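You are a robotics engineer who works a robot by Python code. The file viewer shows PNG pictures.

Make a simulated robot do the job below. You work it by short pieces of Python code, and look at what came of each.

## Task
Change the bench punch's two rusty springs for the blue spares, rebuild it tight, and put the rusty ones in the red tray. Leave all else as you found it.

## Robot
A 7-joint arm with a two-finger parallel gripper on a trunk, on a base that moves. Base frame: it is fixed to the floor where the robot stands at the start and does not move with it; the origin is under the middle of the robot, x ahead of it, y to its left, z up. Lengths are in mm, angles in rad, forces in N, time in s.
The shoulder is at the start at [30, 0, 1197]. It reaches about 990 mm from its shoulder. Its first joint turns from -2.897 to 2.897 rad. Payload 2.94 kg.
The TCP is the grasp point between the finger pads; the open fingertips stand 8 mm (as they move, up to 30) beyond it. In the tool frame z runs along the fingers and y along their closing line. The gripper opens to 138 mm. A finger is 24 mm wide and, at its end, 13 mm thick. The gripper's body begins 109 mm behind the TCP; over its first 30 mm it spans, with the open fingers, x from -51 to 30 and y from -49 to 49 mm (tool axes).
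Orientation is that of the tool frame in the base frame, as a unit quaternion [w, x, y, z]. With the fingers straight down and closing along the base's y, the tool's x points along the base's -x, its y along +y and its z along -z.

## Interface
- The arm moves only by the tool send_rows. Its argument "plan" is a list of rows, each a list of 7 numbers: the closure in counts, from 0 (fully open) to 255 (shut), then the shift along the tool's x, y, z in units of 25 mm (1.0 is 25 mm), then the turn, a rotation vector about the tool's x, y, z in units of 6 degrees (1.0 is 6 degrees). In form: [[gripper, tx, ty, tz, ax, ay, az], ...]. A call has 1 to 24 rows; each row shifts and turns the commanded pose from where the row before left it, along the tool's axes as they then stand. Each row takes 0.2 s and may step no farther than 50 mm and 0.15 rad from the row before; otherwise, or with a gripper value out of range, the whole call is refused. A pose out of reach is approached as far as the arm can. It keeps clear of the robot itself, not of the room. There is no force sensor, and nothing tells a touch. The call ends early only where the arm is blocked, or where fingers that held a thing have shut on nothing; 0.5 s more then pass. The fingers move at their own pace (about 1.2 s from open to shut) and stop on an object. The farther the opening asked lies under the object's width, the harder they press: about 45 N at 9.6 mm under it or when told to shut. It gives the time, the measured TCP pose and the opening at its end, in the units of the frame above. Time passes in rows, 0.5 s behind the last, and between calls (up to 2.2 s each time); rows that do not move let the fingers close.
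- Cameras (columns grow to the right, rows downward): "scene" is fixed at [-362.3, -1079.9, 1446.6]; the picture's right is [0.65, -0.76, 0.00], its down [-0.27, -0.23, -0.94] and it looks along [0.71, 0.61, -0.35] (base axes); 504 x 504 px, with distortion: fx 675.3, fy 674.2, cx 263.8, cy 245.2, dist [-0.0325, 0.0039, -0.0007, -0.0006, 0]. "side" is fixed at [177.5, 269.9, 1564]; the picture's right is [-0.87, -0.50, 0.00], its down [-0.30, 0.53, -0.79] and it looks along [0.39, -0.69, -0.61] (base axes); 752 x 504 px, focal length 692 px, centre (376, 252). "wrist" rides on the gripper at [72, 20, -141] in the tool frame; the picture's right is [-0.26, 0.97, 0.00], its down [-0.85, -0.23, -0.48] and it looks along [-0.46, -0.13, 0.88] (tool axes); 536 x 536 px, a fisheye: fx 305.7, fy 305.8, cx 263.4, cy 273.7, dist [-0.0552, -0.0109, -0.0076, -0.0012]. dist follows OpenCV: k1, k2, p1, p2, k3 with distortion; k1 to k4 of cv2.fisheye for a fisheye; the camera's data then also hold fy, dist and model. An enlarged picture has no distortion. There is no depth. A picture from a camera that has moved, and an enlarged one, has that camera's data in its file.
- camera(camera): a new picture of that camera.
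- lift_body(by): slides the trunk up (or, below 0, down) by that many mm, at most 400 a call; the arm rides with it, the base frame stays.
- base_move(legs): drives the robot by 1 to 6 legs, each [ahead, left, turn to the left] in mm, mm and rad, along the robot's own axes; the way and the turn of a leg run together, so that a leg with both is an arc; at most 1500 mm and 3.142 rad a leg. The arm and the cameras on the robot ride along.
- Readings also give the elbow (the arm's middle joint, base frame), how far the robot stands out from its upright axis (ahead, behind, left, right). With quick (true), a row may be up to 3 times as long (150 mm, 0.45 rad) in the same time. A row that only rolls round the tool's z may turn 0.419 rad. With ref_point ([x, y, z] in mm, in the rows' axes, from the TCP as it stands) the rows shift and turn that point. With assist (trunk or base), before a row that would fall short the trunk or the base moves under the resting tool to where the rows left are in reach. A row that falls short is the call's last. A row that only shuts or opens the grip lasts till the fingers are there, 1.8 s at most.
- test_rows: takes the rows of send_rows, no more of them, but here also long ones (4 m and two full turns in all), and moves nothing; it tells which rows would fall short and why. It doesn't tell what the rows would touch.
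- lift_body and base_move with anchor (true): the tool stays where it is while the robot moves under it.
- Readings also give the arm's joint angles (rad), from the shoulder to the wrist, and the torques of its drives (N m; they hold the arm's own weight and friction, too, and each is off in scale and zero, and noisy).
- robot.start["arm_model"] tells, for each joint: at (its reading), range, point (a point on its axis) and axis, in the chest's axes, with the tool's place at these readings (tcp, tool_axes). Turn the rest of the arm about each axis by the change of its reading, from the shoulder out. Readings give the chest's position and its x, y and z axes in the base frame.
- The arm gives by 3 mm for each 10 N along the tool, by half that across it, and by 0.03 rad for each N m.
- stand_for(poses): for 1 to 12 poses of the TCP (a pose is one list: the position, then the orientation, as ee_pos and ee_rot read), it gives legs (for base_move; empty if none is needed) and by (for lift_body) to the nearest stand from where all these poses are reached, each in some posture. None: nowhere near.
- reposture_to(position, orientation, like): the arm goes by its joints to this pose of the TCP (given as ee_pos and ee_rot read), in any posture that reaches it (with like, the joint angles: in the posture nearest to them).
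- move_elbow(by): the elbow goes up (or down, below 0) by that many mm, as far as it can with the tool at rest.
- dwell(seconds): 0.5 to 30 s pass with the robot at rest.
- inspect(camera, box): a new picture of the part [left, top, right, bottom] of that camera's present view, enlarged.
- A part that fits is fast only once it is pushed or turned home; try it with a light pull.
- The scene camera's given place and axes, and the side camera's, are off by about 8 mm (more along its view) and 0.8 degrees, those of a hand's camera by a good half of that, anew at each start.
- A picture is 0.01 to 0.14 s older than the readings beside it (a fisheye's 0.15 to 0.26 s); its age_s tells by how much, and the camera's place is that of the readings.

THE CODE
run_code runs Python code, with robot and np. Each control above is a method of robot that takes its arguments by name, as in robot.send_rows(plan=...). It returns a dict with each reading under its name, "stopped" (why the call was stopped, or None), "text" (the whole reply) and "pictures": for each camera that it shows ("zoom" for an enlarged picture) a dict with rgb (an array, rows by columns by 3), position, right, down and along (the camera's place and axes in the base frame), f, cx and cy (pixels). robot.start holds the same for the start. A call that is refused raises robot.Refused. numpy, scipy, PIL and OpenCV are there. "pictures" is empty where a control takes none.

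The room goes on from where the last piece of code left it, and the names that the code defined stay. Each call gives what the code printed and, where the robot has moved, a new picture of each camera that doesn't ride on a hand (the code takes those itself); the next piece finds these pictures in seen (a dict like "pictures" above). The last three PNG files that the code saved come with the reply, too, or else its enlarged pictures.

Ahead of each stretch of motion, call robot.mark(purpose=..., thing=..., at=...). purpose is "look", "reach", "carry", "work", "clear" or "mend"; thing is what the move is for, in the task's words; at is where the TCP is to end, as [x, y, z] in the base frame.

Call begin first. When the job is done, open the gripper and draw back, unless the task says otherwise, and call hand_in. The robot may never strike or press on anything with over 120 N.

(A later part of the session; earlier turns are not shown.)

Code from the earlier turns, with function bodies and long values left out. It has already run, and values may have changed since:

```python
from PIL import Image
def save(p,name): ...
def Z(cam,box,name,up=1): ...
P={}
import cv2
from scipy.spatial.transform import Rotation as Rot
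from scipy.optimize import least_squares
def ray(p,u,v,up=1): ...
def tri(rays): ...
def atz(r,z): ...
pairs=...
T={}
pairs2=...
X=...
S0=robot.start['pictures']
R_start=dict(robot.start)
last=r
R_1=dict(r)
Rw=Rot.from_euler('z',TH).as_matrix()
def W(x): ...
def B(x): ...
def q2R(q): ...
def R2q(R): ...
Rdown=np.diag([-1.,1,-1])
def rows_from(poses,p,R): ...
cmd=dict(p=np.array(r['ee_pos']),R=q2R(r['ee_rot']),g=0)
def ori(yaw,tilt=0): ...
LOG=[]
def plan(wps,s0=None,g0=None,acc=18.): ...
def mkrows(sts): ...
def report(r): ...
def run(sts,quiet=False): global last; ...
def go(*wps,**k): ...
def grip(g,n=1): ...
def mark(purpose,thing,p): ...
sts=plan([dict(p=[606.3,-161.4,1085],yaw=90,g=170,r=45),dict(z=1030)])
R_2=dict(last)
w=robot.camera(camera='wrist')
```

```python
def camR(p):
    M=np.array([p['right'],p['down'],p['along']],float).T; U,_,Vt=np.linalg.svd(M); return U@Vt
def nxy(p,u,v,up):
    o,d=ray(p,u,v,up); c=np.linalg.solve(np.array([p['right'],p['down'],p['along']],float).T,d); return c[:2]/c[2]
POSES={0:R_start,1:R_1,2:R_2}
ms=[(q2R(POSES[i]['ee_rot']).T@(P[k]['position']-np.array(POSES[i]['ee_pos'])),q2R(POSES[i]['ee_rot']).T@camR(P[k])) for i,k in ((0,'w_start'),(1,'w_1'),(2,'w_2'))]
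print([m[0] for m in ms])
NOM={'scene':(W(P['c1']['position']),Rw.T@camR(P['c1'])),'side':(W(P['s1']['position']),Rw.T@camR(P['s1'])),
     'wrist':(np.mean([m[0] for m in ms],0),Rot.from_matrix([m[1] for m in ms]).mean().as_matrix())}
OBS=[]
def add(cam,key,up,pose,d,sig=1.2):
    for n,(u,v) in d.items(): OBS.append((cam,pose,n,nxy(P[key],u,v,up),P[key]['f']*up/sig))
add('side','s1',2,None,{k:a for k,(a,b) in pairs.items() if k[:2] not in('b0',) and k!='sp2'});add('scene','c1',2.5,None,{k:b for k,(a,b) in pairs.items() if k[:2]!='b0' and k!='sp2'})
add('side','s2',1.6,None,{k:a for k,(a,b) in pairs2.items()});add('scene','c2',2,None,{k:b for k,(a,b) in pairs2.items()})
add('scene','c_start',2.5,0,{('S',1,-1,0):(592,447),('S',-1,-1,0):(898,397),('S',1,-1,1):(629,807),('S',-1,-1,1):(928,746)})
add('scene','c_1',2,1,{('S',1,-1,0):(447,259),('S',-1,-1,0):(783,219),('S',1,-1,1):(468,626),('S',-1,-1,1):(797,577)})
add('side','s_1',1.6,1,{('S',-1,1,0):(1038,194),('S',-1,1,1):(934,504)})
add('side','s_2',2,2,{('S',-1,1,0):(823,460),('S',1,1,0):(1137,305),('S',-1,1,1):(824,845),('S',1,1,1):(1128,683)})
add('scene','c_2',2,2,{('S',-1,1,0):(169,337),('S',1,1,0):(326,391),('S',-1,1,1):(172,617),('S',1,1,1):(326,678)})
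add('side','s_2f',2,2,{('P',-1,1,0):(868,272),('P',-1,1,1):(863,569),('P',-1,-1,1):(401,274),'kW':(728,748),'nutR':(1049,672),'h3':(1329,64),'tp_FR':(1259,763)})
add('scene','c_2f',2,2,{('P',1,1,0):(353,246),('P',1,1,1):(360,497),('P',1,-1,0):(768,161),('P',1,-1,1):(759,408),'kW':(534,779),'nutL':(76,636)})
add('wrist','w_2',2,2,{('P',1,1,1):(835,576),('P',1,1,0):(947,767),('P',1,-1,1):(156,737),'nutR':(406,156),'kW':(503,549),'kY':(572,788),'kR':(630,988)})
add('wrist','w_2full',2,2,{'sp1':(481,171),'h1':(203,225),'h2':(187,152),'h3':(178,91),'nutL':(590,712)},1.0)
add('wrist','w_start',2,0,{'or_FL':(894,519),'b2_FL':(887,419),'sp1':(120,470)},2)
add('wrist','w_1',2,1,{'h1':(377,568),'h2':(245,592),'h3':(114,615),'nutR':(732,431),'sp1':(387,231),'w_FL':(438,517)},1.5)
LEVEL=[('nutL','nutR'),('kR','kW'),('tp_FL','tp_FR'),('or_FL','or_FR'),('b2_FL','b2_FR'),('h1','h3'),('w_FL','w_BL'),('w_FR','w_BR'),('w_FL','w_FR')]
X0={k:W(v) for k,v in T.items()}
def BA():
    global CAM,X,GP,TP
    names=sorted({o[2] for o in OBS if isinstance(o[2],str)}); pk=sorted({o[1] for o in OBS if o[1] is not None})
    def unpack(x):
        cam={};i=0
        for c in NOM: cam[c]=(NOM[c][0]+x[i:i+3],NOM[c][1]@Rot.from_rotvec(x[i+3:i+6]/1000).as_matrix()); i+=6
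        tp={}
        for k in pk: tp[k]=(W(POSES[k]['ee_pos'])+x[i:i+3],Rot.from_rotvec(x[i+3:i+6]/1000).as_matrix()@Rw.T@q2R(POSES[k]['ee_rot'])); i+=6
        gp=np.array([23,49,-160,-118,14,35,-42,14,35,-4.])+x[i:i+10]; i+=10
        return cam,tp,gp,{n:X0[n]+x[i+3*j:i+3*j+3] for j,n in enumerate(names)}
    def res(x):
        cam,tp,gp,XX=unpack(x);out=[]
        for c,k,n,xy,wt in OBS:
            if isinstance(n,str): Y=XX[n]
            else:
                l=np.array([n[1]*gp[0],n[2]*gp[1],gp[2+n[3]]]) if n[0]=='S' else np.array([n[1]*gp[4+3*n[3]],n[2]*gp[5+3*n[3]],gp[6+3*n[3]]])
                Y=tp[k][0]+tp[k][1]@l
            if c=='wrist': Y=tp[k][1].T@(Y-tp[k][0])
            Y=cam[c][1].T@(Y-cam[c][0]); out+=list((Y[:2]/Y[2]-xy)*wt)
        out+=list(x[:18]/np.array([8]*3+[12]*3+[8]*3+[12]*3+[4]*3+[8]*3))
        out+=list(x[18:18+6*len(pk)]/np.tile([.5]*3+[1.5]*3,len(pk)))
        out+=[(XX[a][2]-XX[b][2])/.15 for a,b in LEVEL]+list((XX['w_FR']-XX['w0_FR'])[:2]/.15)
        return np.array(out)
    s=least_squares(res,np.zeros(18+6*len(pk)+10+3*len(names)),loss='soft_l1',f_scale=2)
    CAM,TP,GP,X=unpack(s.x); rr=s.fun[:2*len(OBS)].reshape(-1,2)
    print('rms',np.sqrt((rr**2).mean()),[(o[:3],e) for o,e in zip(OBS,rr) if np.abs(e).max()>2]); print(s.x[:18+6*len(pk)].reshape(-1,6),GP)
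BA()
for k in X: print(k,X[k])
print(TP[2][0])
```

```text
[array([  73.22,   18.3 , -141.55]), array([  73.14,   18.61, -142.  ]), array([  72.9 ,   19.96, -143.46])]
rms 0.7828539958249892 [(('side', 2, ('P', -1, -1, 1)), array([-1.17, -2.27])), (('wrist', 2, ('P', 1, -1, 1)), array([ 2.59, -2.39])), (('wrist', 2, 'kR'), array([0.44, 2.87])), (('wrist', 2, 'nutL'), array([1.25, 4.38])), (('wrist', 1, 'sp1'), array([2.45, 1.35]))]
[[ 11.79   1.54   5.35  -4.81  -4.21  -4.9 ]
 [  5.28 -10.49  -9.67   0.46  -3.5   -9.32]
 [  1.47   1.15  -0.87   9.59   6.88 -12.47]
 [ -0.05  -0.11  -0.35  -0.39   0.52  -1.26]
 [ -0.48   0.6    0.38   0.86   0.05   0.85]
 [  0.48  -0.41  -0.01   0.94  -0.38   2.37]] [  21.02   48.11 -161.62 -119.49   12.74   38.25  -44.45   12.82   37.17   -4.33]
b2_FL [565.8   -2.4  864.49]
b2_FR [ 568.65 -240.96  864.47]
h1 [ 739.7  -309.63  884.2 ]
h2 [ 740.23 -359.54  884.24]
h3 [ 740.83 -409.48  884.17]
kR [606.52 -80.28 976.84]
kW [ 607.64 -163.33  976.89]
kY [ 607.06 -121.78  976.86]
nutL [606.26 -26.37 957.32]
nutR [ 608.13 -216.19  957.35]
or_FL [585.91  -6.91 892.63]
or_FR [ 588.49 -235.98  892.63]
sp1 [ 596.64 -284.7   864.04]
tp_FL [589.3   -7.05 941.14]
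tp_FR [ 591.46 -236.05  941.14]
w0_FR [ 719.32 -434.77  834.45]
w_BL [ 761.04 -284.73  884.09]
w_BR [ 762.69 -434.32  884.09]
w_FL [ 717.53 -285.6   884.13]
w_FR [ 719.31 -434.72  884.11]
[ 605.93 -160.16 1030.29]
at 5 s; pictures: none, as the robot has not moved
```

```python
def campose(cam,tp=None):
    o,R=CAM[cam]
    if cam=='wrist' and tp is not None: return tp[0]+tp[1]@o,tp[1]@R
    return o,R
def cray(cam,p,u,v,up,tp=None):
    o,R=campose(cam,tp); d=R@np.r_[nxy(p,u,v,up),1]; return o,d/np.linalg.norm(d)
def proj(cam,p,Y,up=1,tp=None):
    o,R=campose(cam,tp); c=(np.atleast_2d(Y)-o)@R; xy=c[:,:2]/c[:,2:]
    if 'dist' in p:
        K=np.array([[p['f'],0,p['cx']],[0,p['fy'],p['cy']],[0,0,1]])
        if p['model']=='fisheye': uv=cv2.fisheye.distortPoints(xy[None].copy(),K,np.array(p['dist']))[0]
        else: uv=cv2.projectPoints(c,np.zeros(3),np.zeros(3),K,np.array(p['dist']))[0][:,0]
    else: uv=xy*p['f']+[p['cx'],p['cy']]
    return (uv+.5)*up-.5
def onaxis(r,uv):
    o,d=r; t=((np.array(uv[:2])-o[:2])@d[:2])/(d[:2]@d[:2]); Y=o+t*d; return round(Y[2],2),round(float(np.cross(d[:2],Y[:2]-uv[:2])/np.linalg.norm(d[:2])),2)
def front(r,uv,rad):
    o,d=r; t=((np.array(uv[:2])-o[:2])@d[:2])/(d[:2]@d[:2])-rad/np.linalg.norm(d[:2]); return round((o+t*d)[2],2)
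c=lambda u,v: cray('scene',P['c1'],u,v,2.5)
print('knob r',onaxis(c(636,290),X['kW']),onaxis(c(754,290),X['kW']),'bottom',front(c(695,353),X['kW'],10.5),'shoulder',front(c(695,260),X['kW'],10.5))
print('shaft',onaxis(c(663,375),X['kW']),onaxis(c(727,375),X['kW']),'hole',onaxis(c(659,402),X['kW']),onaxis(c(731,402),X['kW']))
print('nut',onaxis(c(775,450),X['nutR']),onaxis(c(949,450),X['nutR']),'bottom',front(c(862,506),X['nutR'],15))
print('plate bottom',onaxis(c(848,603),X['tp_FR']),'BR',atz(c(1000,513),941.14))
print('spring',onaxis(c(637,600),X['kW']),onaxis(c(750,600),X['kW']),'collar',onaxis(c(624,490),X['kW']),front(c(690,518),X['kW'],12))
print('sp2',atz(cray('side',P['s1'],347,385,2),864.04),'sp1 r',onaxis(c(966,1050),X['sp1']),onaxis(c(1087,1050),X['sp1']),onaxis(c(992,1047),X['sp1']),onaxis(c(1063,1047),X['sp1']))
Y,e=tri([cray('scene',P['c_2f'],684,648,2),cray('side',P['s_2f'],654,490,2)]); print('tip',TP[2][1].T@(Y-TP[2][0]),e)
for uv in [(128,618),(700,275),(470,115)]: print('tray',atz(cray('side',P['s3'],*uv,1.6),864))
print(tri([cray('side',P['s3'],126,622,1.6),cray('scene',P['c4'],178,325,2)]))
for uv in [(560,290),(171,318),(370,208)]: print(atz(cray('side',S0['side'],*uv,1),834.4))
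print(atz(cray('scene',S0['scene'],123,271,1),834.4))
P['w_2b']=Z('wrist',[165,140,365,340],'c.png',2)
print(cv2.phaseCorrelate(P['w_2']['rgb'][:300].mean(2),P['w_2b']['rgb'][:300].mean(2)))
```

```text
knob r (np.float64(963.36), 11.08) (np.float64(963.48), -10.87) bottom 955.13 shoulder 973.72
shaft (np.float64(946.16), 6.01) (np.float64(946.23), -5.95) hole (np.float64(940.67), 6.74) (np.float64(940.74), -6.74)
nut (np.float64(950.11), 15.64) (np.float64(950.66), -15.8) bottom 945.99
plate bottom (np.float64(931.93), 0.08) BR [ 624.79 -236.03  941.14]
spring (np.float64(899.84), 10.8) (np.float64(899.96), -10.59) collar (np.float64(922.65), 13.28) 922.33
sp2 [727.01 -81.15 864.04] sp1 r (np.float64(862.33), 10.72) (np.float64(863.11), -10.61) (np.float64(863.05), 6.15) (np.float64(863.51), -6.37)
tip [ 12.5  -23.68  33.08] [0.07, 0.07]
tray [904.49 178.58 864.  ]
tray [921.95  22.65 864.  ]
tray [1025.23   35.2   864.  ]
(array([900.36, 179.9 , 867.18]), [0.32, 0.32])
[ 490.74 -495.83  834.4 ]
[863.12 -19.84 834.4 ]
[ 865.97 -439.77  834.4 ]
[486.44 255.86 834.4 ]
((-0.02692192532288118, 0.032869368474251814), 0.9564900871681868)
at 5 s; pictures: c.png
```

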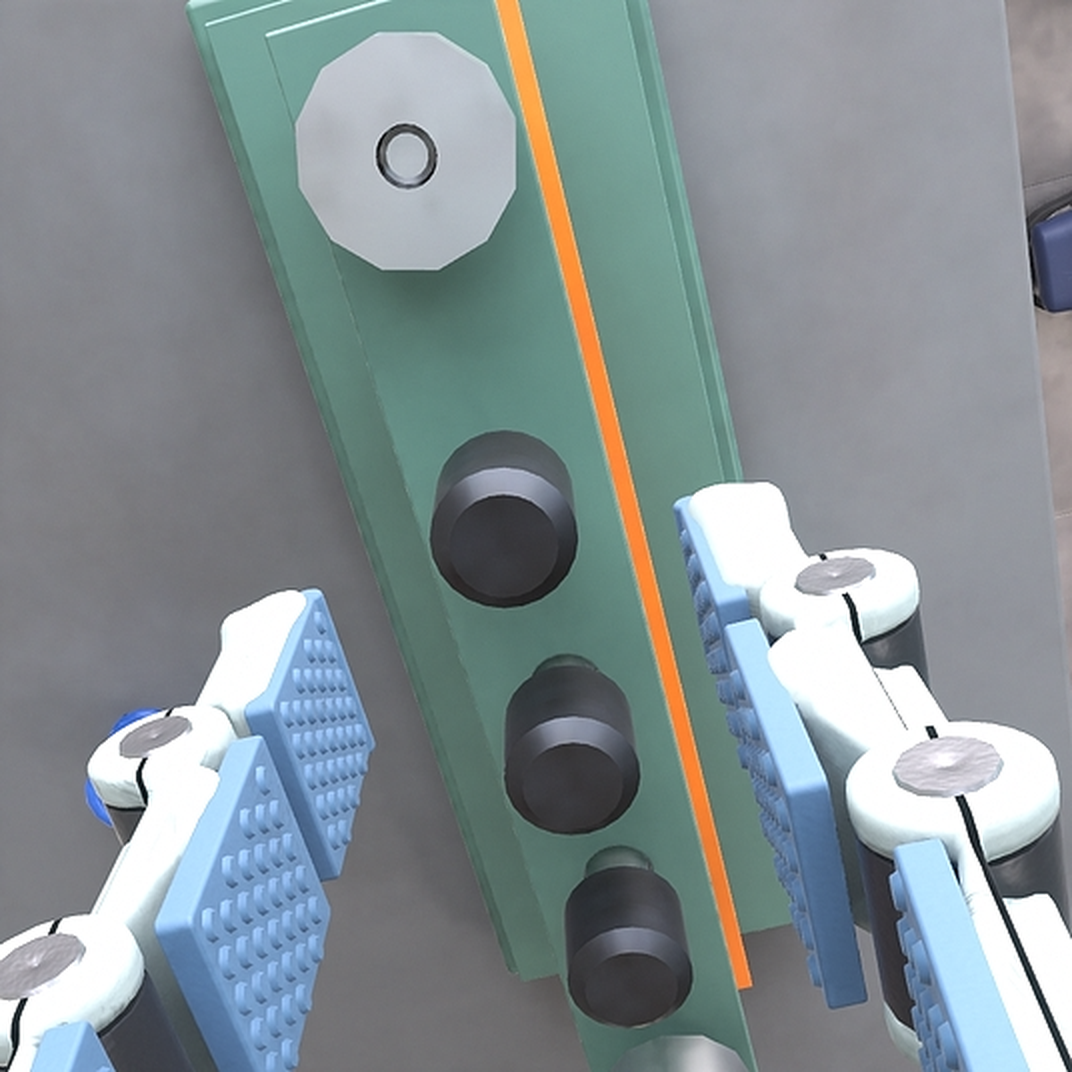

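```python
import warnings; warnings.filterwarnings('ignore')
TPL={}
def mkt(cam,key,d):
    for n,(u,v) in d.items():
        h=13 if n[0]=='S' else 22
        if cam=='scene': h=int(h*.7)
        TPL[(cam,n)]=(cv2.getRectSubPix(P[key]['rgb'].astype('float32').mean(2),(2*h+1,2*h+1),((u+.5)/2-.5,(v+.5)/2-.5)),h)
mkt('side','s_2',{('S',-1,1,0):(823,460),('S',1,1,0):(1137,305),('S',-1,1,1):(824,845),('S',1,1,1):(1128,683)})
mkt('scene','c_2',{('S',-1,1,0):(169,337),('S',1,1,0):(326,391),('S',-1,1,1):(172,617),('S',1,1,1):(326,678)})
mkt('side','s_2f',{('P',-1,1,0):(868,272),('P',-1,1,1):(863,569),('P',-1,-1,1):(401,274)})
mkt('scene','c_2f',{('P',1,1,0):(353,246),('P',1,1,1):(360,497),('P',1,-1,0):(768,161),('P',1,-1,1):(759,408)})
def zoom_at(cam,Y,k=6,tp=None):
    p0=P['w_2full'] if cam=='wrist' else S0[cam]; H,Wd=p0['rgb'].shape[:2]
    u,v=proj(cam,p0,Y,1,tp)[0]; w,h=Wd/k,H/k
    l=float(np.clip(u-w/2,0,Wd-w)); t=float(np.clip(v-h/2,0,H-h))
    return robot.inspect(camera=cam,box=[round(l),round(t),round(l)+int(w),round(t)+int(h)])['pictures']['zoom']
def floc(n,gp): return np.array([n[1]*gp[0],n[2]*gp[1],gp[2+n[3]]]) if n[0]=='S' else np.array([n[1]*gp[4+3*n[3]],n[2]*gp[5+3*n[3]],gp[6+3*n[3]]])
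TRK=[]
def track(verbose=True):
    global tp
    p0=cmd['s'][:3]+[-.4,1.2,.3]; R0=Rw.T@q2R(last['ee_rot']); gp=GP.copy(); gp[[5,8]]+=(last['gripper_width']-45.8)/2
    ob=[]
    for cam in('side','scene'):
        for kind,cen in(('S',[0,48,-140]),('P',[0,0,-20])):
            p=zoom_at(cam,p0+R0@np.array(cen,float)); g=p['rgb'].astype('float32').mean(2)
            for (c_,n),(t,h) in TPL.items():
                if c_!=cam or n[0]!=kind: continue
                u,v=np.round(proj(cam,p,p0+R0@floc(n,gp))[0]).astype(int); m=18
                win=cv2.getRectSubPix(g,(2*(h+m)+1,)*2,(float(u),float(v)))
                M=cv2.matchTemplate(win,t,cv2.TM_CCOEFF_NORMED); j,i=np.unravel_index(M.argmax(),M.shape)
                if M.max()<.6 or not(0<i<2*m and 0<j<2*m): continue
                sp=lambda a,b,c:(a-c)/(2*(a-2*b+c))
                ob.append((cam,n,nxy(p,u+i-m+sp(*M[j,i-1:i+2]),v+j-m+sp(*M[j-1:j+2,i]),1),p['f']/.5))
    def res(x):
        R=Rot.from_rotvec(x[3:6]/1000).as_matrix()@R0; g2=gp.copy(); g2[[5,6,8,9]]+=x[6:10]; out=[]
        for cam,n,xy,wt in ob:
            Y=CAM[cam][1].T@(p0+x[:3]+R@floc(n,g2)-CAM[cam][0]); out+=list((Y[:2]/Y[2]-xy)*wt)
        return np.r_[out,x[3:6]/2.5,x[6:10]/2]
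    s=least_squares(res,np.zeros(10),loss='soft_l1',f_scale=1.5)
    tp=(p0+s.x[:3],Rot.from_rotvec(s.x[3:6]/1000).as_matrix()@R0)
    dR=np.degrees(Rot.from_matrix(tp[1]@cmd['R'].T@Rw).as_rotvec())
    TRK.append((cmd['s'].copy(),tp,dict(last)))
    if verbose: print('TRUE',tp[0],'tip',tp[0]+tp[1]@[0,0,33],'true-cmd',tp[0]-cmd['s'][:3],'true-read',tp[0]-W(last['ee_pos']),'rot',dR,'n',len(ob),'rms %.2f'%np.sqrt((s.fun**2).mean()),'pins',s.x[6:10])
    return tp
def look(Y,k=6,kw=3.5):
    global V
    V={'side':zoom_at('side',Y,k),'scene':zoom_at('scene',Y,k),'wrist':zoom_at('wrist',Y,kw,tp)}
    for c_,n,up in(('side','a.png',1.5),('scene','b.png',2),('wrist','c.png',2)):
        im=Image.fromarray(V[c_]['rgb']); im.resize((int(im.width*up),int(im.height*up)),Image.LANCZOS).save(n)
def look1(Y,k=6,kw=3.5,name='a.png'):
    global V
    V={'side':zoom_at('side',Y,k),'scene':zoom_at('scene',Y,k),'wrist':zoom_at('wrist',Y,kw,tp)}
    Image.fromarray(np.hstack([V['side']['rgb'][:,124:628],V['scene']['rgb'],V['wrist']['rgb'][16:520]])).save(name)
track()
mark('reach','right punch knob',[608,-164.6,990])
go(dict(p=[608,-164.6,1012],yaw=90.3,r=8,v=16),dict(z=990,v=10))
track(); look1(X['kW'])
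```

```text
TRUE [ 605.82 -160.21 1030.23] tip [ 605.74 -160.15  997.23] true-cmd [-0.48  1.19  0.23] true-read [ 0.37 -0.45 -0.07] rot [0.1  0.13 0.33] n 15 rms 0.61 pins [-0.24  0.04 -0.19 -0.16]
t 6.2 cmd [ 608.  -164.6  990.    90.3    0. ] g 170 | err [-0.04  0.97  0.5 ] rot(deg) [ 0.09 -0.07  0.25] w 45.8 stop None
   q [-1.901, -1.15, -1.667, 2.019, -1.223, 1.309, -0.871] tau [-0.11, 12.45, 9.65, -2.75, -0.12, -0.21, 0.07] trunk 37.0
TRUE [ 608.31 -163.37  989.56] tip [ 608.39 -163.3   956.56] true-cmd [ 0.31  1.23 -0.44] true-read [ 0.36  0.26 -0.94] rot [ 0.12 -0.13  0.45] n 15 rms 0.63 pins [-0.2   0.16 -0.15  0.16]
at 6 s; pictures: scene, side, a.png
```

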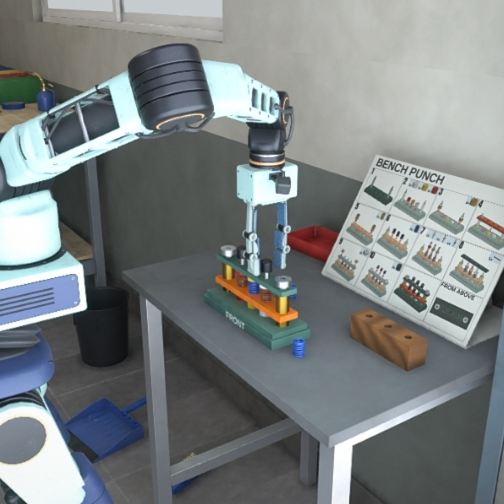

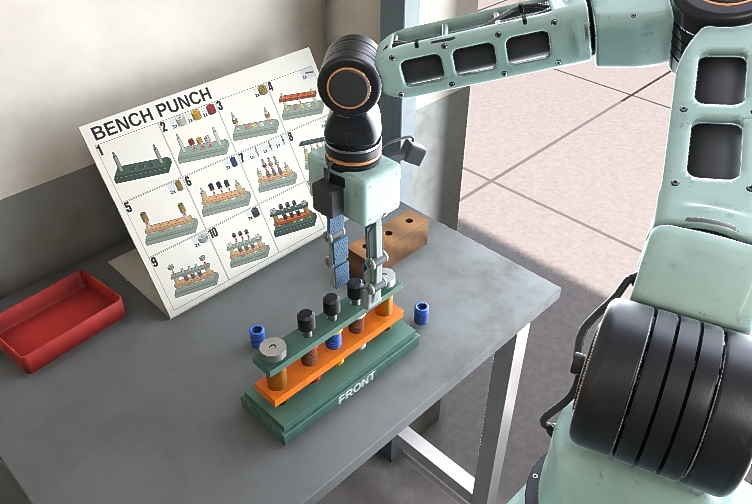

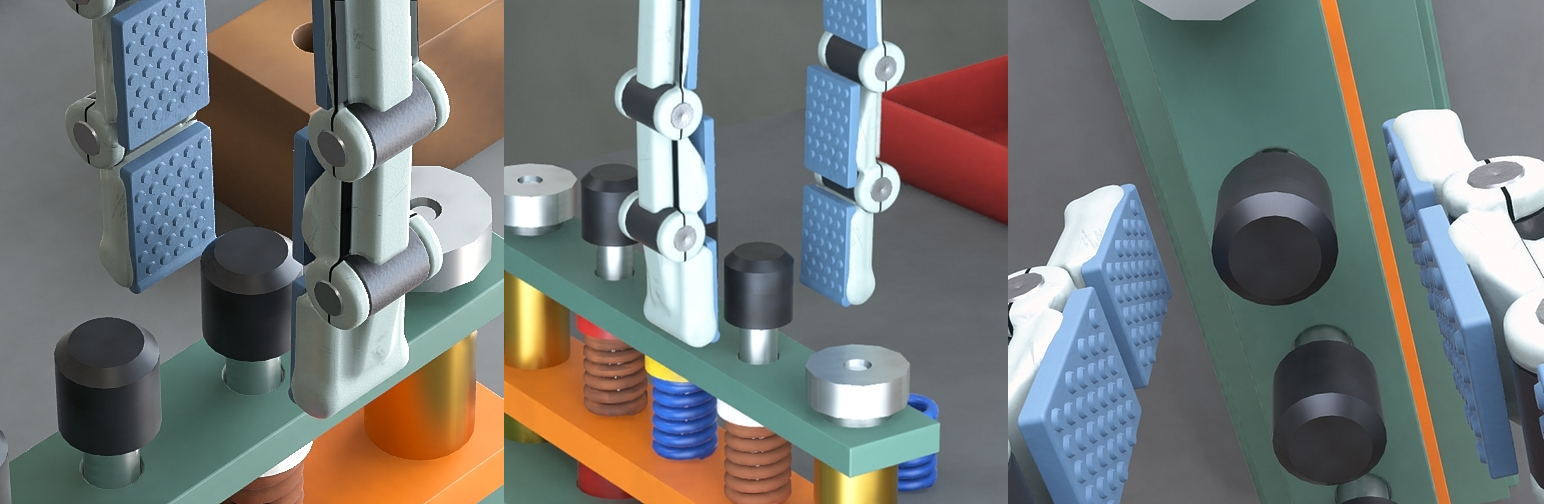

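```python
def cnt(w): return round(255*(1-w/138.1))
s=cmd['s'].copy(); s[0]-=.6
run([(s,cnt(12.5))]*2)
track(); look1(X['kW'])
```

```text
t 7.1 cmd [ 607.4 -164.6  990.    90.3    0. ] g 232 | err [0.46 0.94 0.4 ] rot(deg) [ 0.09 -0.07  0.25] w 21.9 stop None
   q [-1.901, -1.15, -1.667, 2.019, -1.223, 1.309, -0.871] tau [-0.54, 11.86, 9.97, -3.06, -0.09, -0.15, 0.12] trunk 37.0
TRUE [ 607.96 -163.51  989.51] tip [ 608.04 -163.45  956.51] true-cmd [ 0.56  1.09 -0.49] true-read [ 0.09  0.14 -0.89] rot [ 0.11 -0.14  0.47] n 14 rms 0.70 pins [-0.86 -0.36 -0.96 -0.55]
at 7 s; pictures: scene, side, a.png
```

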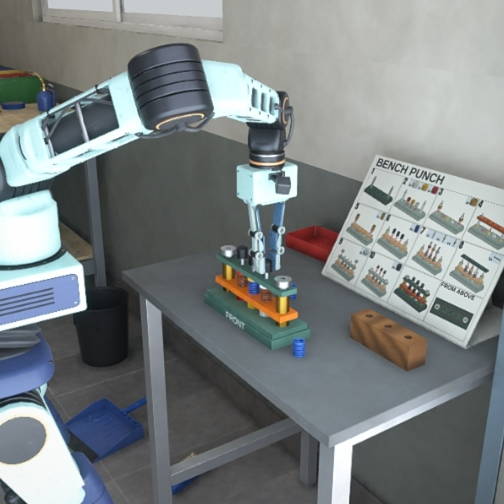

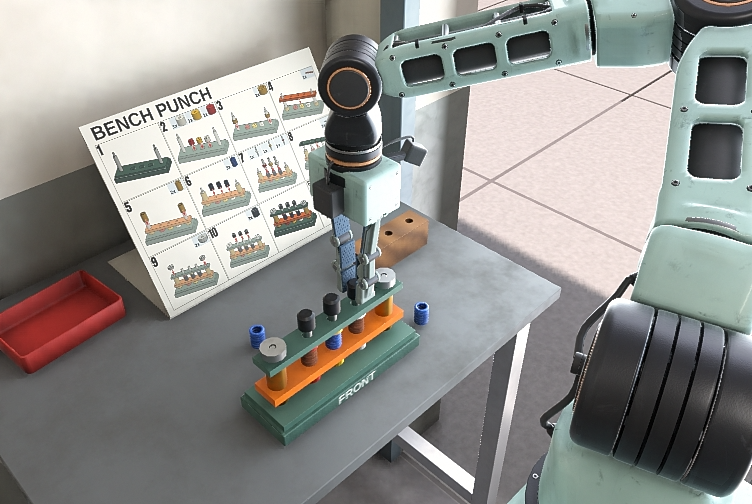

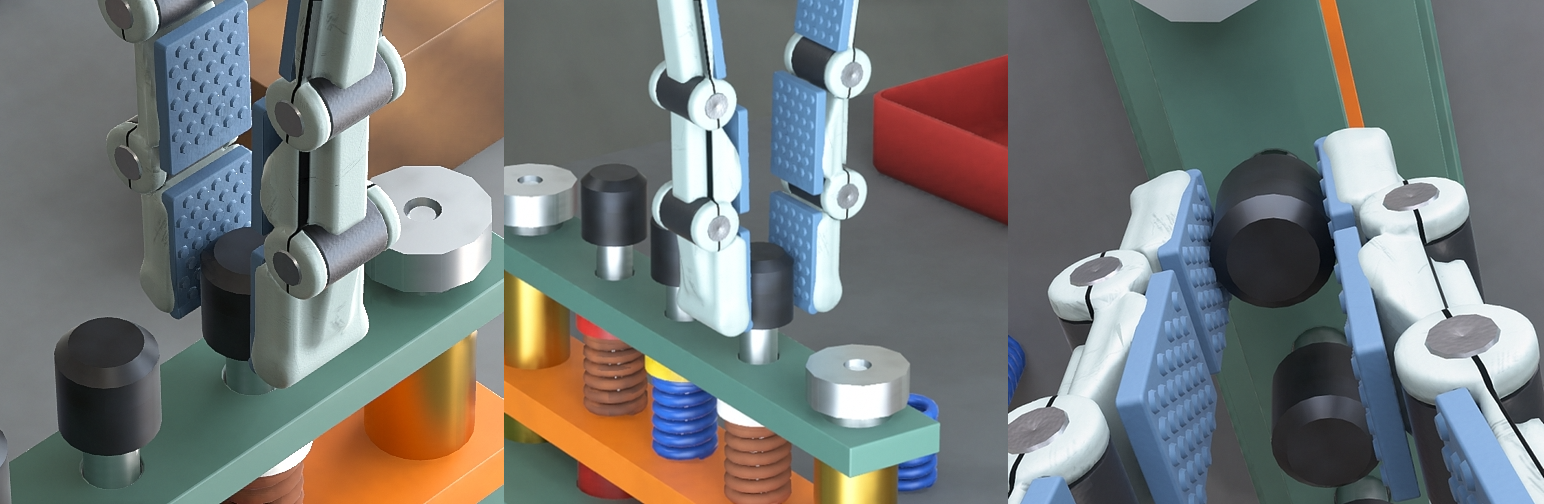

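```python
REF={'kW':dict(V=V,tp=tp,s=cmd['s'].copy())}
mark('work','right punch knob',[607.4,-164.6,1002])
go(dict(z=1002,v=3))
track(); look1(X['kW'])
```

```text
t 9.0 cmd [ 607.4 -164.6 1002.    90.3    0. ] g 232 | err [-0.3   0.32  0.2 ] rot(deg) [ 0.09 -0.07  0.25] w 21.9 stop None
   q [-1.894, -1.134, -1.644, 2.016, -1.199, 1.323, -0.878] tau [-0.71, 12.17, 10.22, -2.57, -0.18, -0.18, 0.11] trunk 37.0
TRUE [ 607.37 -163.85 1001.34] tip [ 607.44 -163.79  968.34] true-cmd [-0.03  0.75 -0.66] true-read [ 0.27  0.43 -0.86] rot [ 0.1  -0.12  0.42] n 15 rms 0.62 pins [-1.02 -0.45 -0.92 -0.55]
at 9 s; pictures: scene, side, a.png
```

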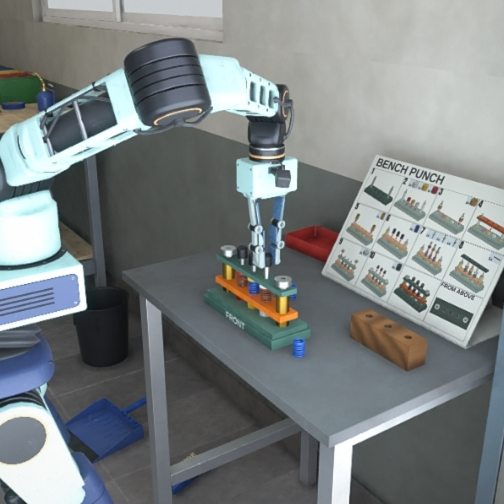

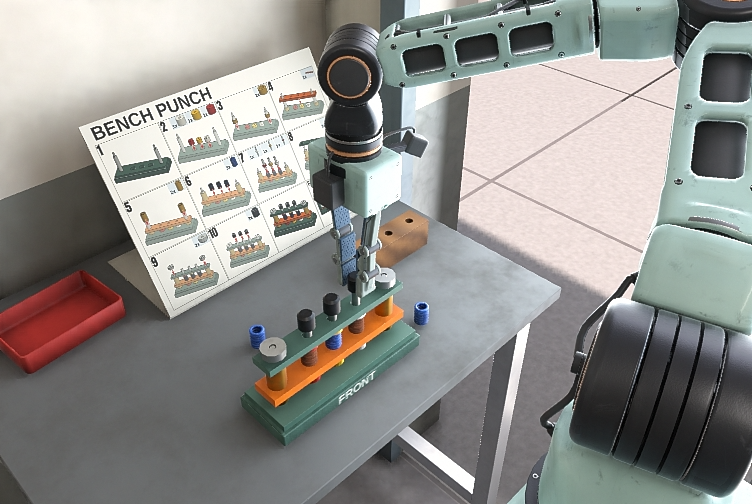

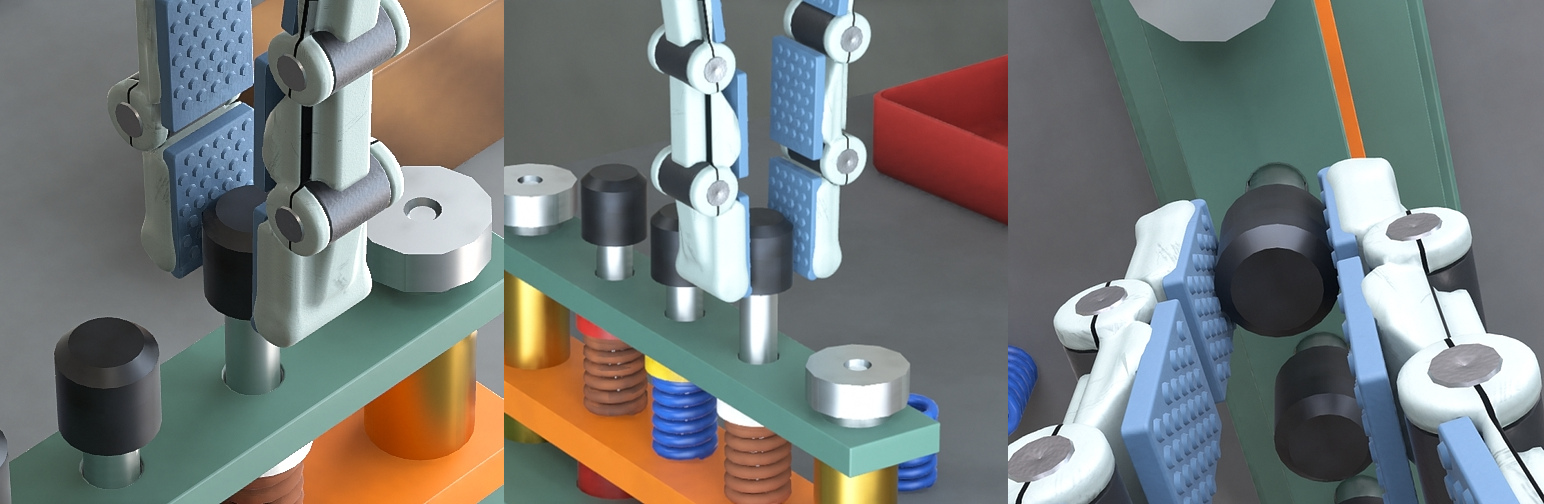

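```python
SPOT={'kW':[705,-197,869.6],'kY':[705,-161,869.6],'kR':[705,-125,869.6]}
mark('carry','right punch knob',SPOT['kW'])
go(dict(z=1032,v=16,r=18),dict(p=[705,-197,1015],r=50),dict(z=880),dict(z=869.6,v=6))
track(); look1(np.array([705,-196,845.]))
```

```text
t 11.6 cmd [ 705.  -197.   869.6   90.3    0. ] g 232 | err [-0.59  1.62  1.3 ] rot(deg) [ 0.18 -0.14  0.25] w 21.9 stop None
   q [-2.189, -1.253, -2.053, 1.637, -1.248, 1.091, -1.056] tau [0.02, 16.8, 9.42, -2.44, -0.04, -0.19, 0.1] trunk 37.0
TRUE [ 705.65 -194.68  870.05] tip [ 705.86 -194.52  837.05] true-cmd [0.65 2.32 0.45] true-read [ 1.24  0.69 -0.85] rot [ 0.28 -0.37  0.47] n 11 rms 1.73 pins [-0.92  0.2  -1.46  0.15]
at 12 s; pictures: scene, side, a.png
```

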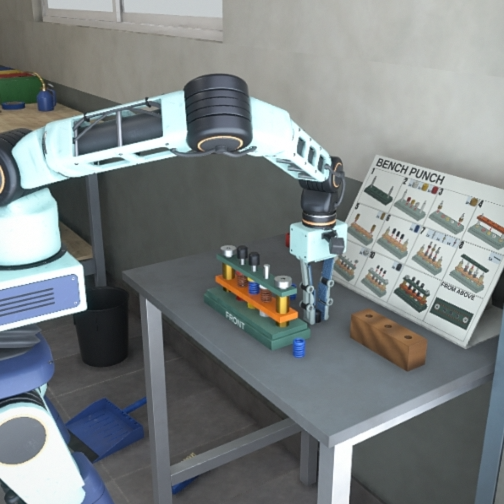

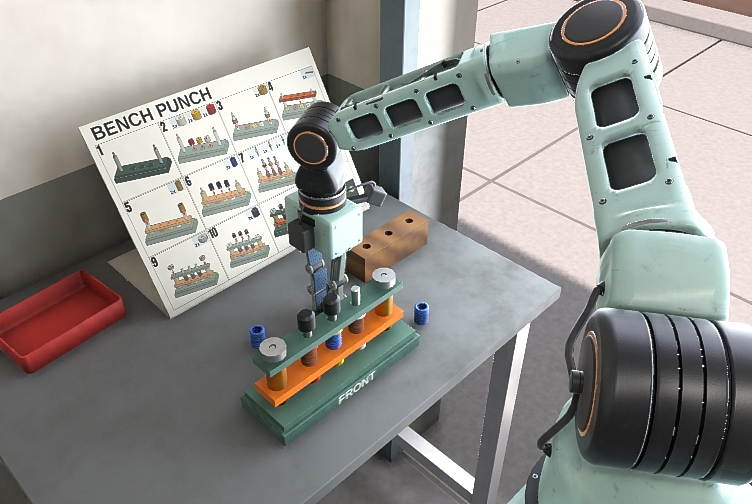

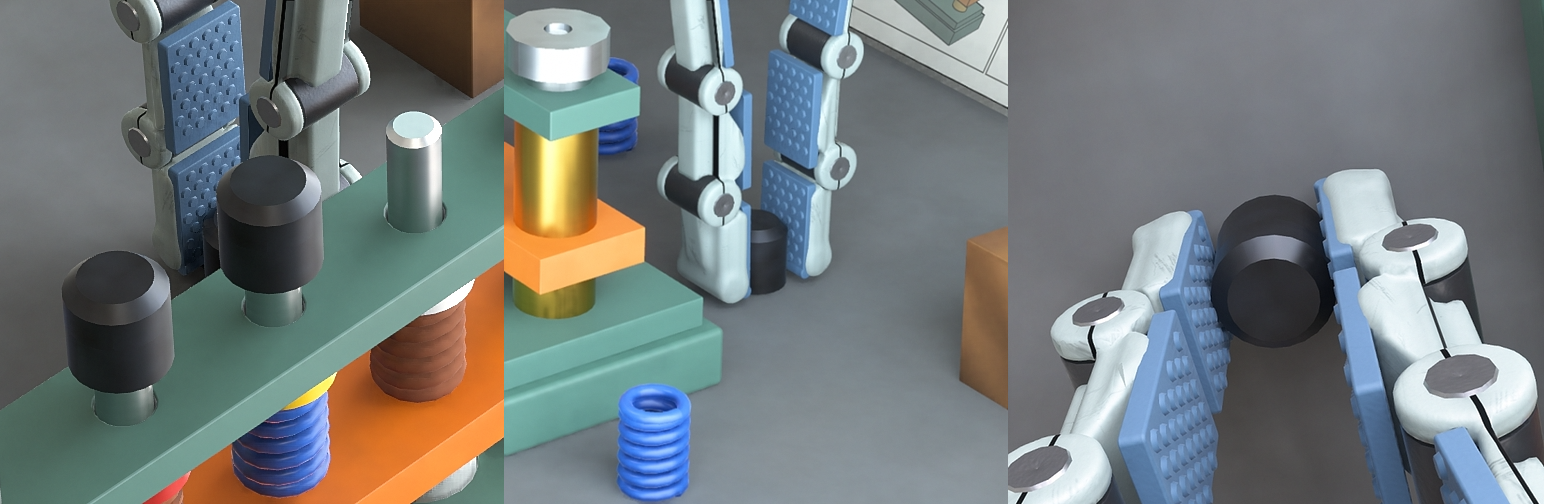

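```python
def release(w=42,dz=0):
    s=cmd['s'].copy(); s[2]+=dz
    pre=[(s,cmd['g'])] if dz else []
    return pre+[(s,cnt(w))]
def chain(pre,*wps): return pre+plan(list(wps),s0=pre[-1][0],g0=pre[-1][1])
SPOT['kW'][2]=SPOT['kY'][2]=SPOT['kR'][2]=868.6
PICK={'kW':np.array([607.5,-164.4,990]),'kY':np.array([607.1,-122.8,990]),'kR':np.array([606.8,-81.3,990])}
mark('reach','middle punch knob',PICK['kY'])
run(chain(release(42,-1),dict(z=1035,r=45),dict(p=[*PICK['kY'][:2],1040],r=22),dict(z=1005,v=25),dict(z=990,v=10)))
track(); print(X['kY']); look(np.array([607,-142,965.]))
```

```text
t 14.7 cmd [ 607.1 -122.8  990.    90.3    0. ] g 177 | err [0.09 2.29 0.6 ] rot(deg) [ 0.09 -0.07  0.25] w 42.1 stop None
   q [-2.019, -0.942, -1.812, 2.053, -1.07, 1.11, -0.85] tau [-0.3, 11.47, 8.76, -3.51, -0.15, -0.25, 0.1] trunk 37.0
TRUE [ 606.99 -120.99  988.92] tip [ 607.06 -120.93  955.92] true-cmd [-0.11  1.81 -1.08] true-read [-0.2  -0.48 -1.68] rot [ 0.11 -0.12  0.45] n 15 rms 0.59 pins [-0.48  0.23 -0.42  0.27]
[ 607.06 -121.78  976.86]
at 15 s; pictures: scene, side, a.png, b.png, c.png
```

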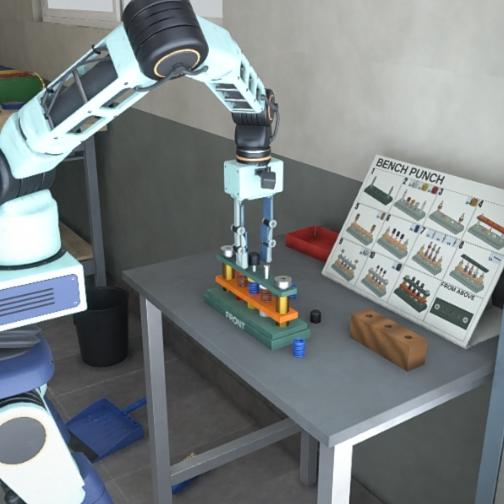

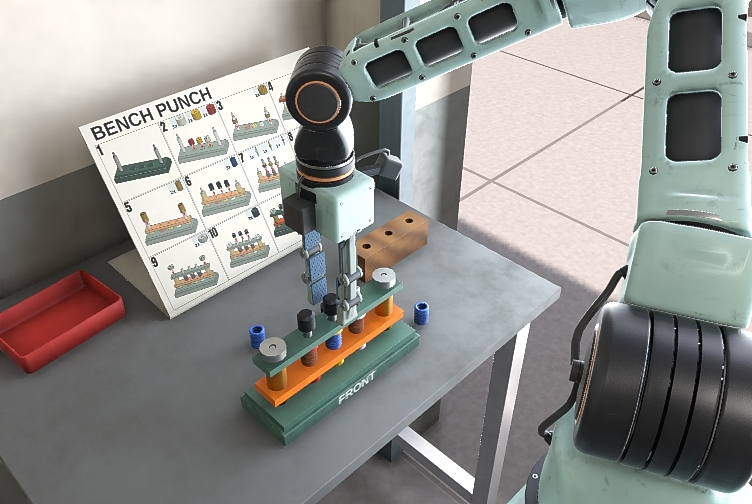

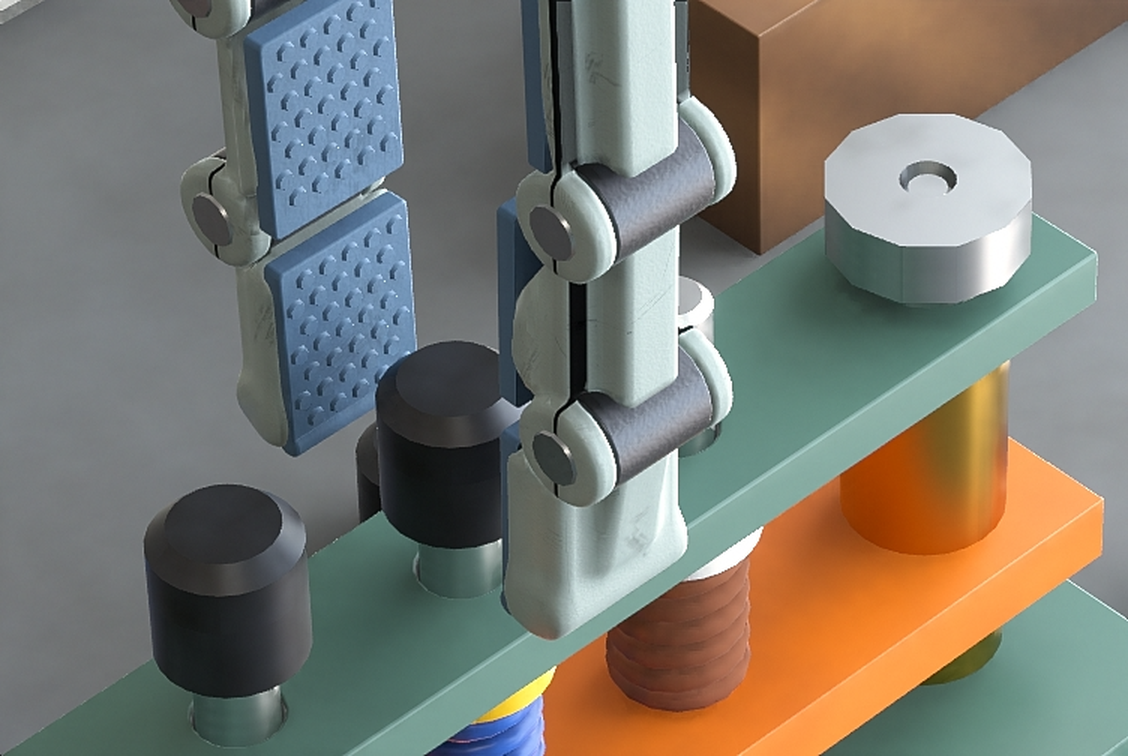

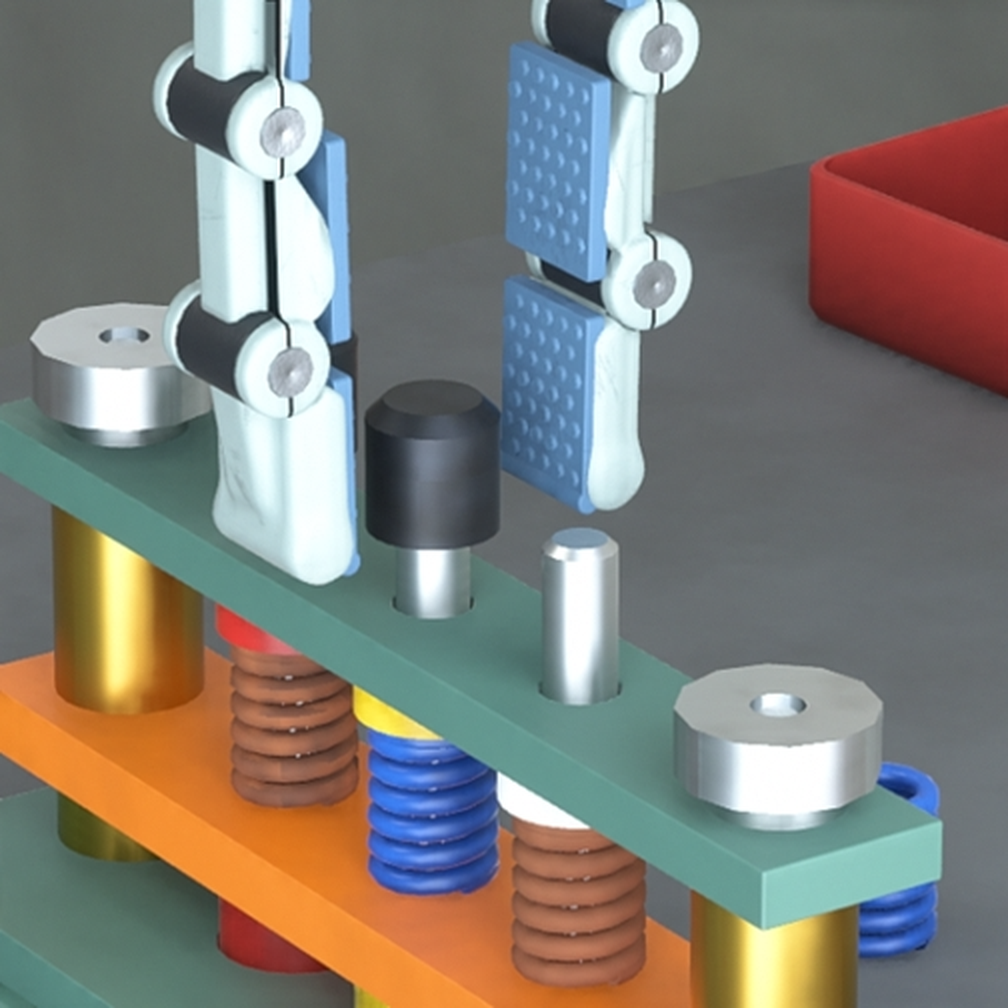

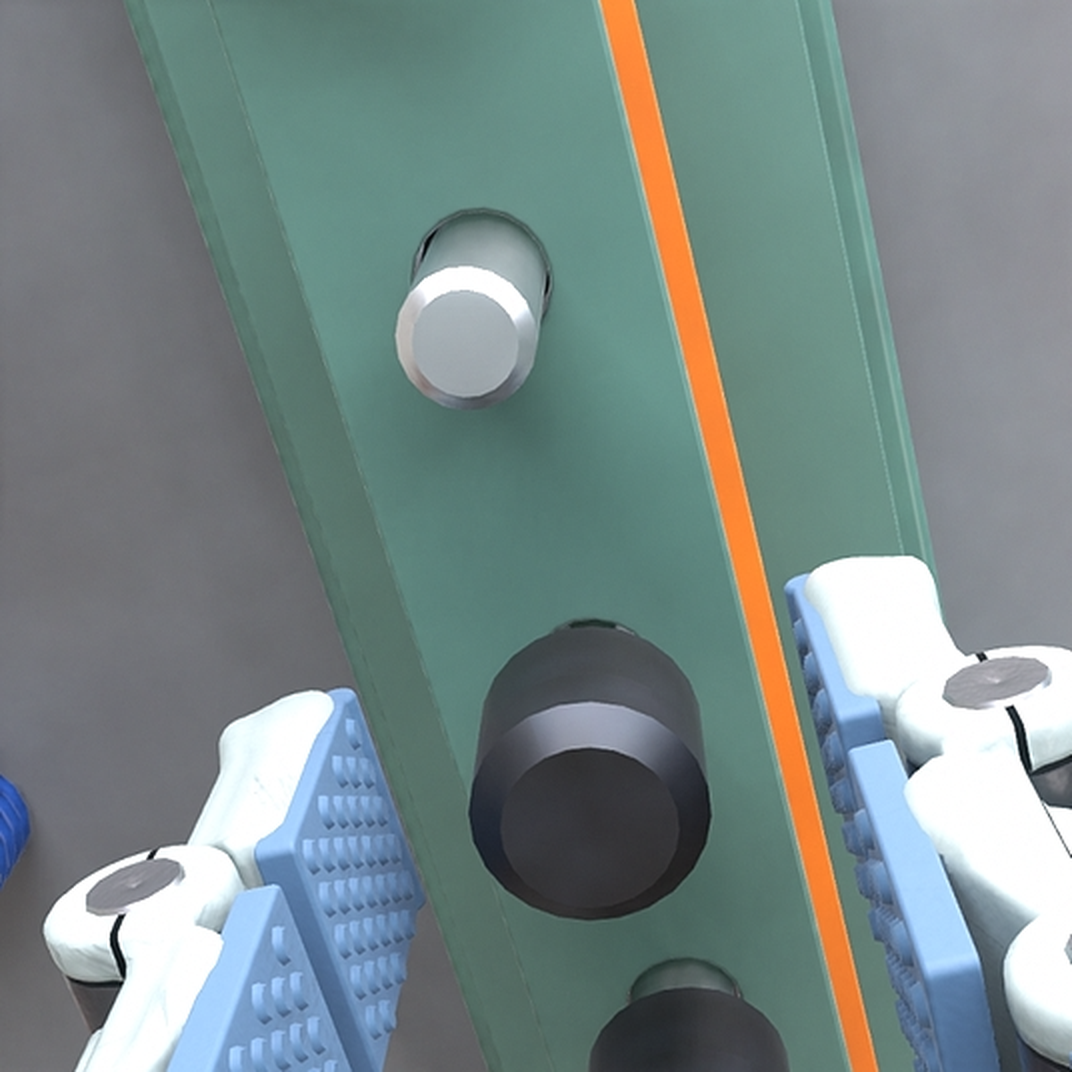

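```python
print('punch W top',tri([cray('scene',V['scene'],580,538,2),cray('wrist',V['wrist'],465,343,2,tp)]))
print('knob Y top',tri([cray('scene',V['scene'],432,398,2),cray('side',V['side'],451,380,1.5)]),atz(cray('wrist',V['wrist'],590,828,2,tp),976.86))
def center_close(target,w,n=2):
    """close while trimming the rest of the offset; target = true fingertip centre"""
    e=np.array(target)-(tp[0]+tp[1]@[0,0,33]); print('trim',e); assert np.abs(e).max()<3
    s=cmd['s'].copy(); s[:3]+=e
    return [(s,cnt(w))]*n
pre=center_close([*X['kY'][:2],956.5],12.5); PICK['kY']=pre[0][0][:3].copy()
mark('work','middle punch knob',PICK['kY']+[0,0,10])
run(chain(pre,dict(d=[0,0,10],v=4)))
mark('carry','middle punch knob',SPOT['kY'])
go(dict(z=1032,v=16,r=18),dict(p=[*SPOT['kY'][:2],1015],r=50),dict(z=880),dict(z=868.6,v=6))
track(); look1(np.array([705,-160,845.]),name='b.png')
assert abs(last['gripper_width']-22)<2
mark('reach','left punch knob',PICK['kR'])
PICK['kR']=np.array([606.6,-82,990.5])
run(chain(release(42),dict(z=1035,r=45),dict(p=[*PICK['kR'][:2],1040],r=22),dict(z=1005,v=25),dict(z=990.5,v=10)))
track(); print(X['kR']); look1(np.array([607,-100,965.]))
```

```text
punch W top (array([ 607.84, -163.4 ,  966.89]), [0.41, 0.41])
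knob Y top (array([ 607.23, -120.97,  976.74]), [0.05, 0.05]) [ 607.57 -121.86  976.86]
trim [ 0.01 -0.85  0.58]
t 16.1 cmd [ 607.11 -123.65 1000.58   90.3     0.  ] g 232 | err [-0.15  2.46  1.32] rot(deg) [ 0.09 -0.07  0.25] w 22.2 stop None
   q [-2.004, -0.929, -1.785, 2.046, -1.045, 1.129, -0.866] tau [-0.33, 11.16, 8.46, -4.29, 0.03, -0.11, 0.03] trunk 37.0
t 18.6 cmd [ 705.  -161.   868.6   90.3    0. ] g 232 | err [-1.17  1.95  1.9 ] rot(deg) [ 0.09 -0.07  0.25] w 22.2 stop None
   q [-2.248, -1.236, -2.063, 1.67, -1.244, 1.072, -0.974] tau [-0.96, 13.78, 7.72, -2.89, -0.2, -0.34, 0.09] trunk 37.0
TRUE [ 704.65 -158.45  869.22] tip [ 704.77 -158.33  836.22] true-cmd [-0.35  2.55  0.62] true-read [ 0.82  0.59 -1.28] rot [ 0.21 -0.21  0.56] n 12 rms 1.47 pins [-1.17  0.09 -1.28  0.04]
t 22.0 cmd [606.6 -82.  990.5  90.3   0. ] g 177 | err [0.18 1.38 0.5 ] rot(deg) [ 0.09 -0.07  0.25] w 42.0 stop None
   q [-2.107, -0.922, -1.815, 2.068, -1.054, 1.094, -0.757] tau [-0.1, 11.38, 8.44, -3.82, -0.08, -0.2, 0.09] trunk 37.0
TRUE [605.53 -80.46 989.25] tip [605.57 -80.36 956.25] true-cmd [-1.07  1.54 -1.25] true-read [-1.25  0.16 -1.75] rot [ 0.16 -0.07  0.47] n 15 rms 0.83 pins [-0.41  0.16 -0.37  0.05]
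[606.52 -80.28 976.84]
at 22 s; pictures: scene, side, b.png, a.png
```

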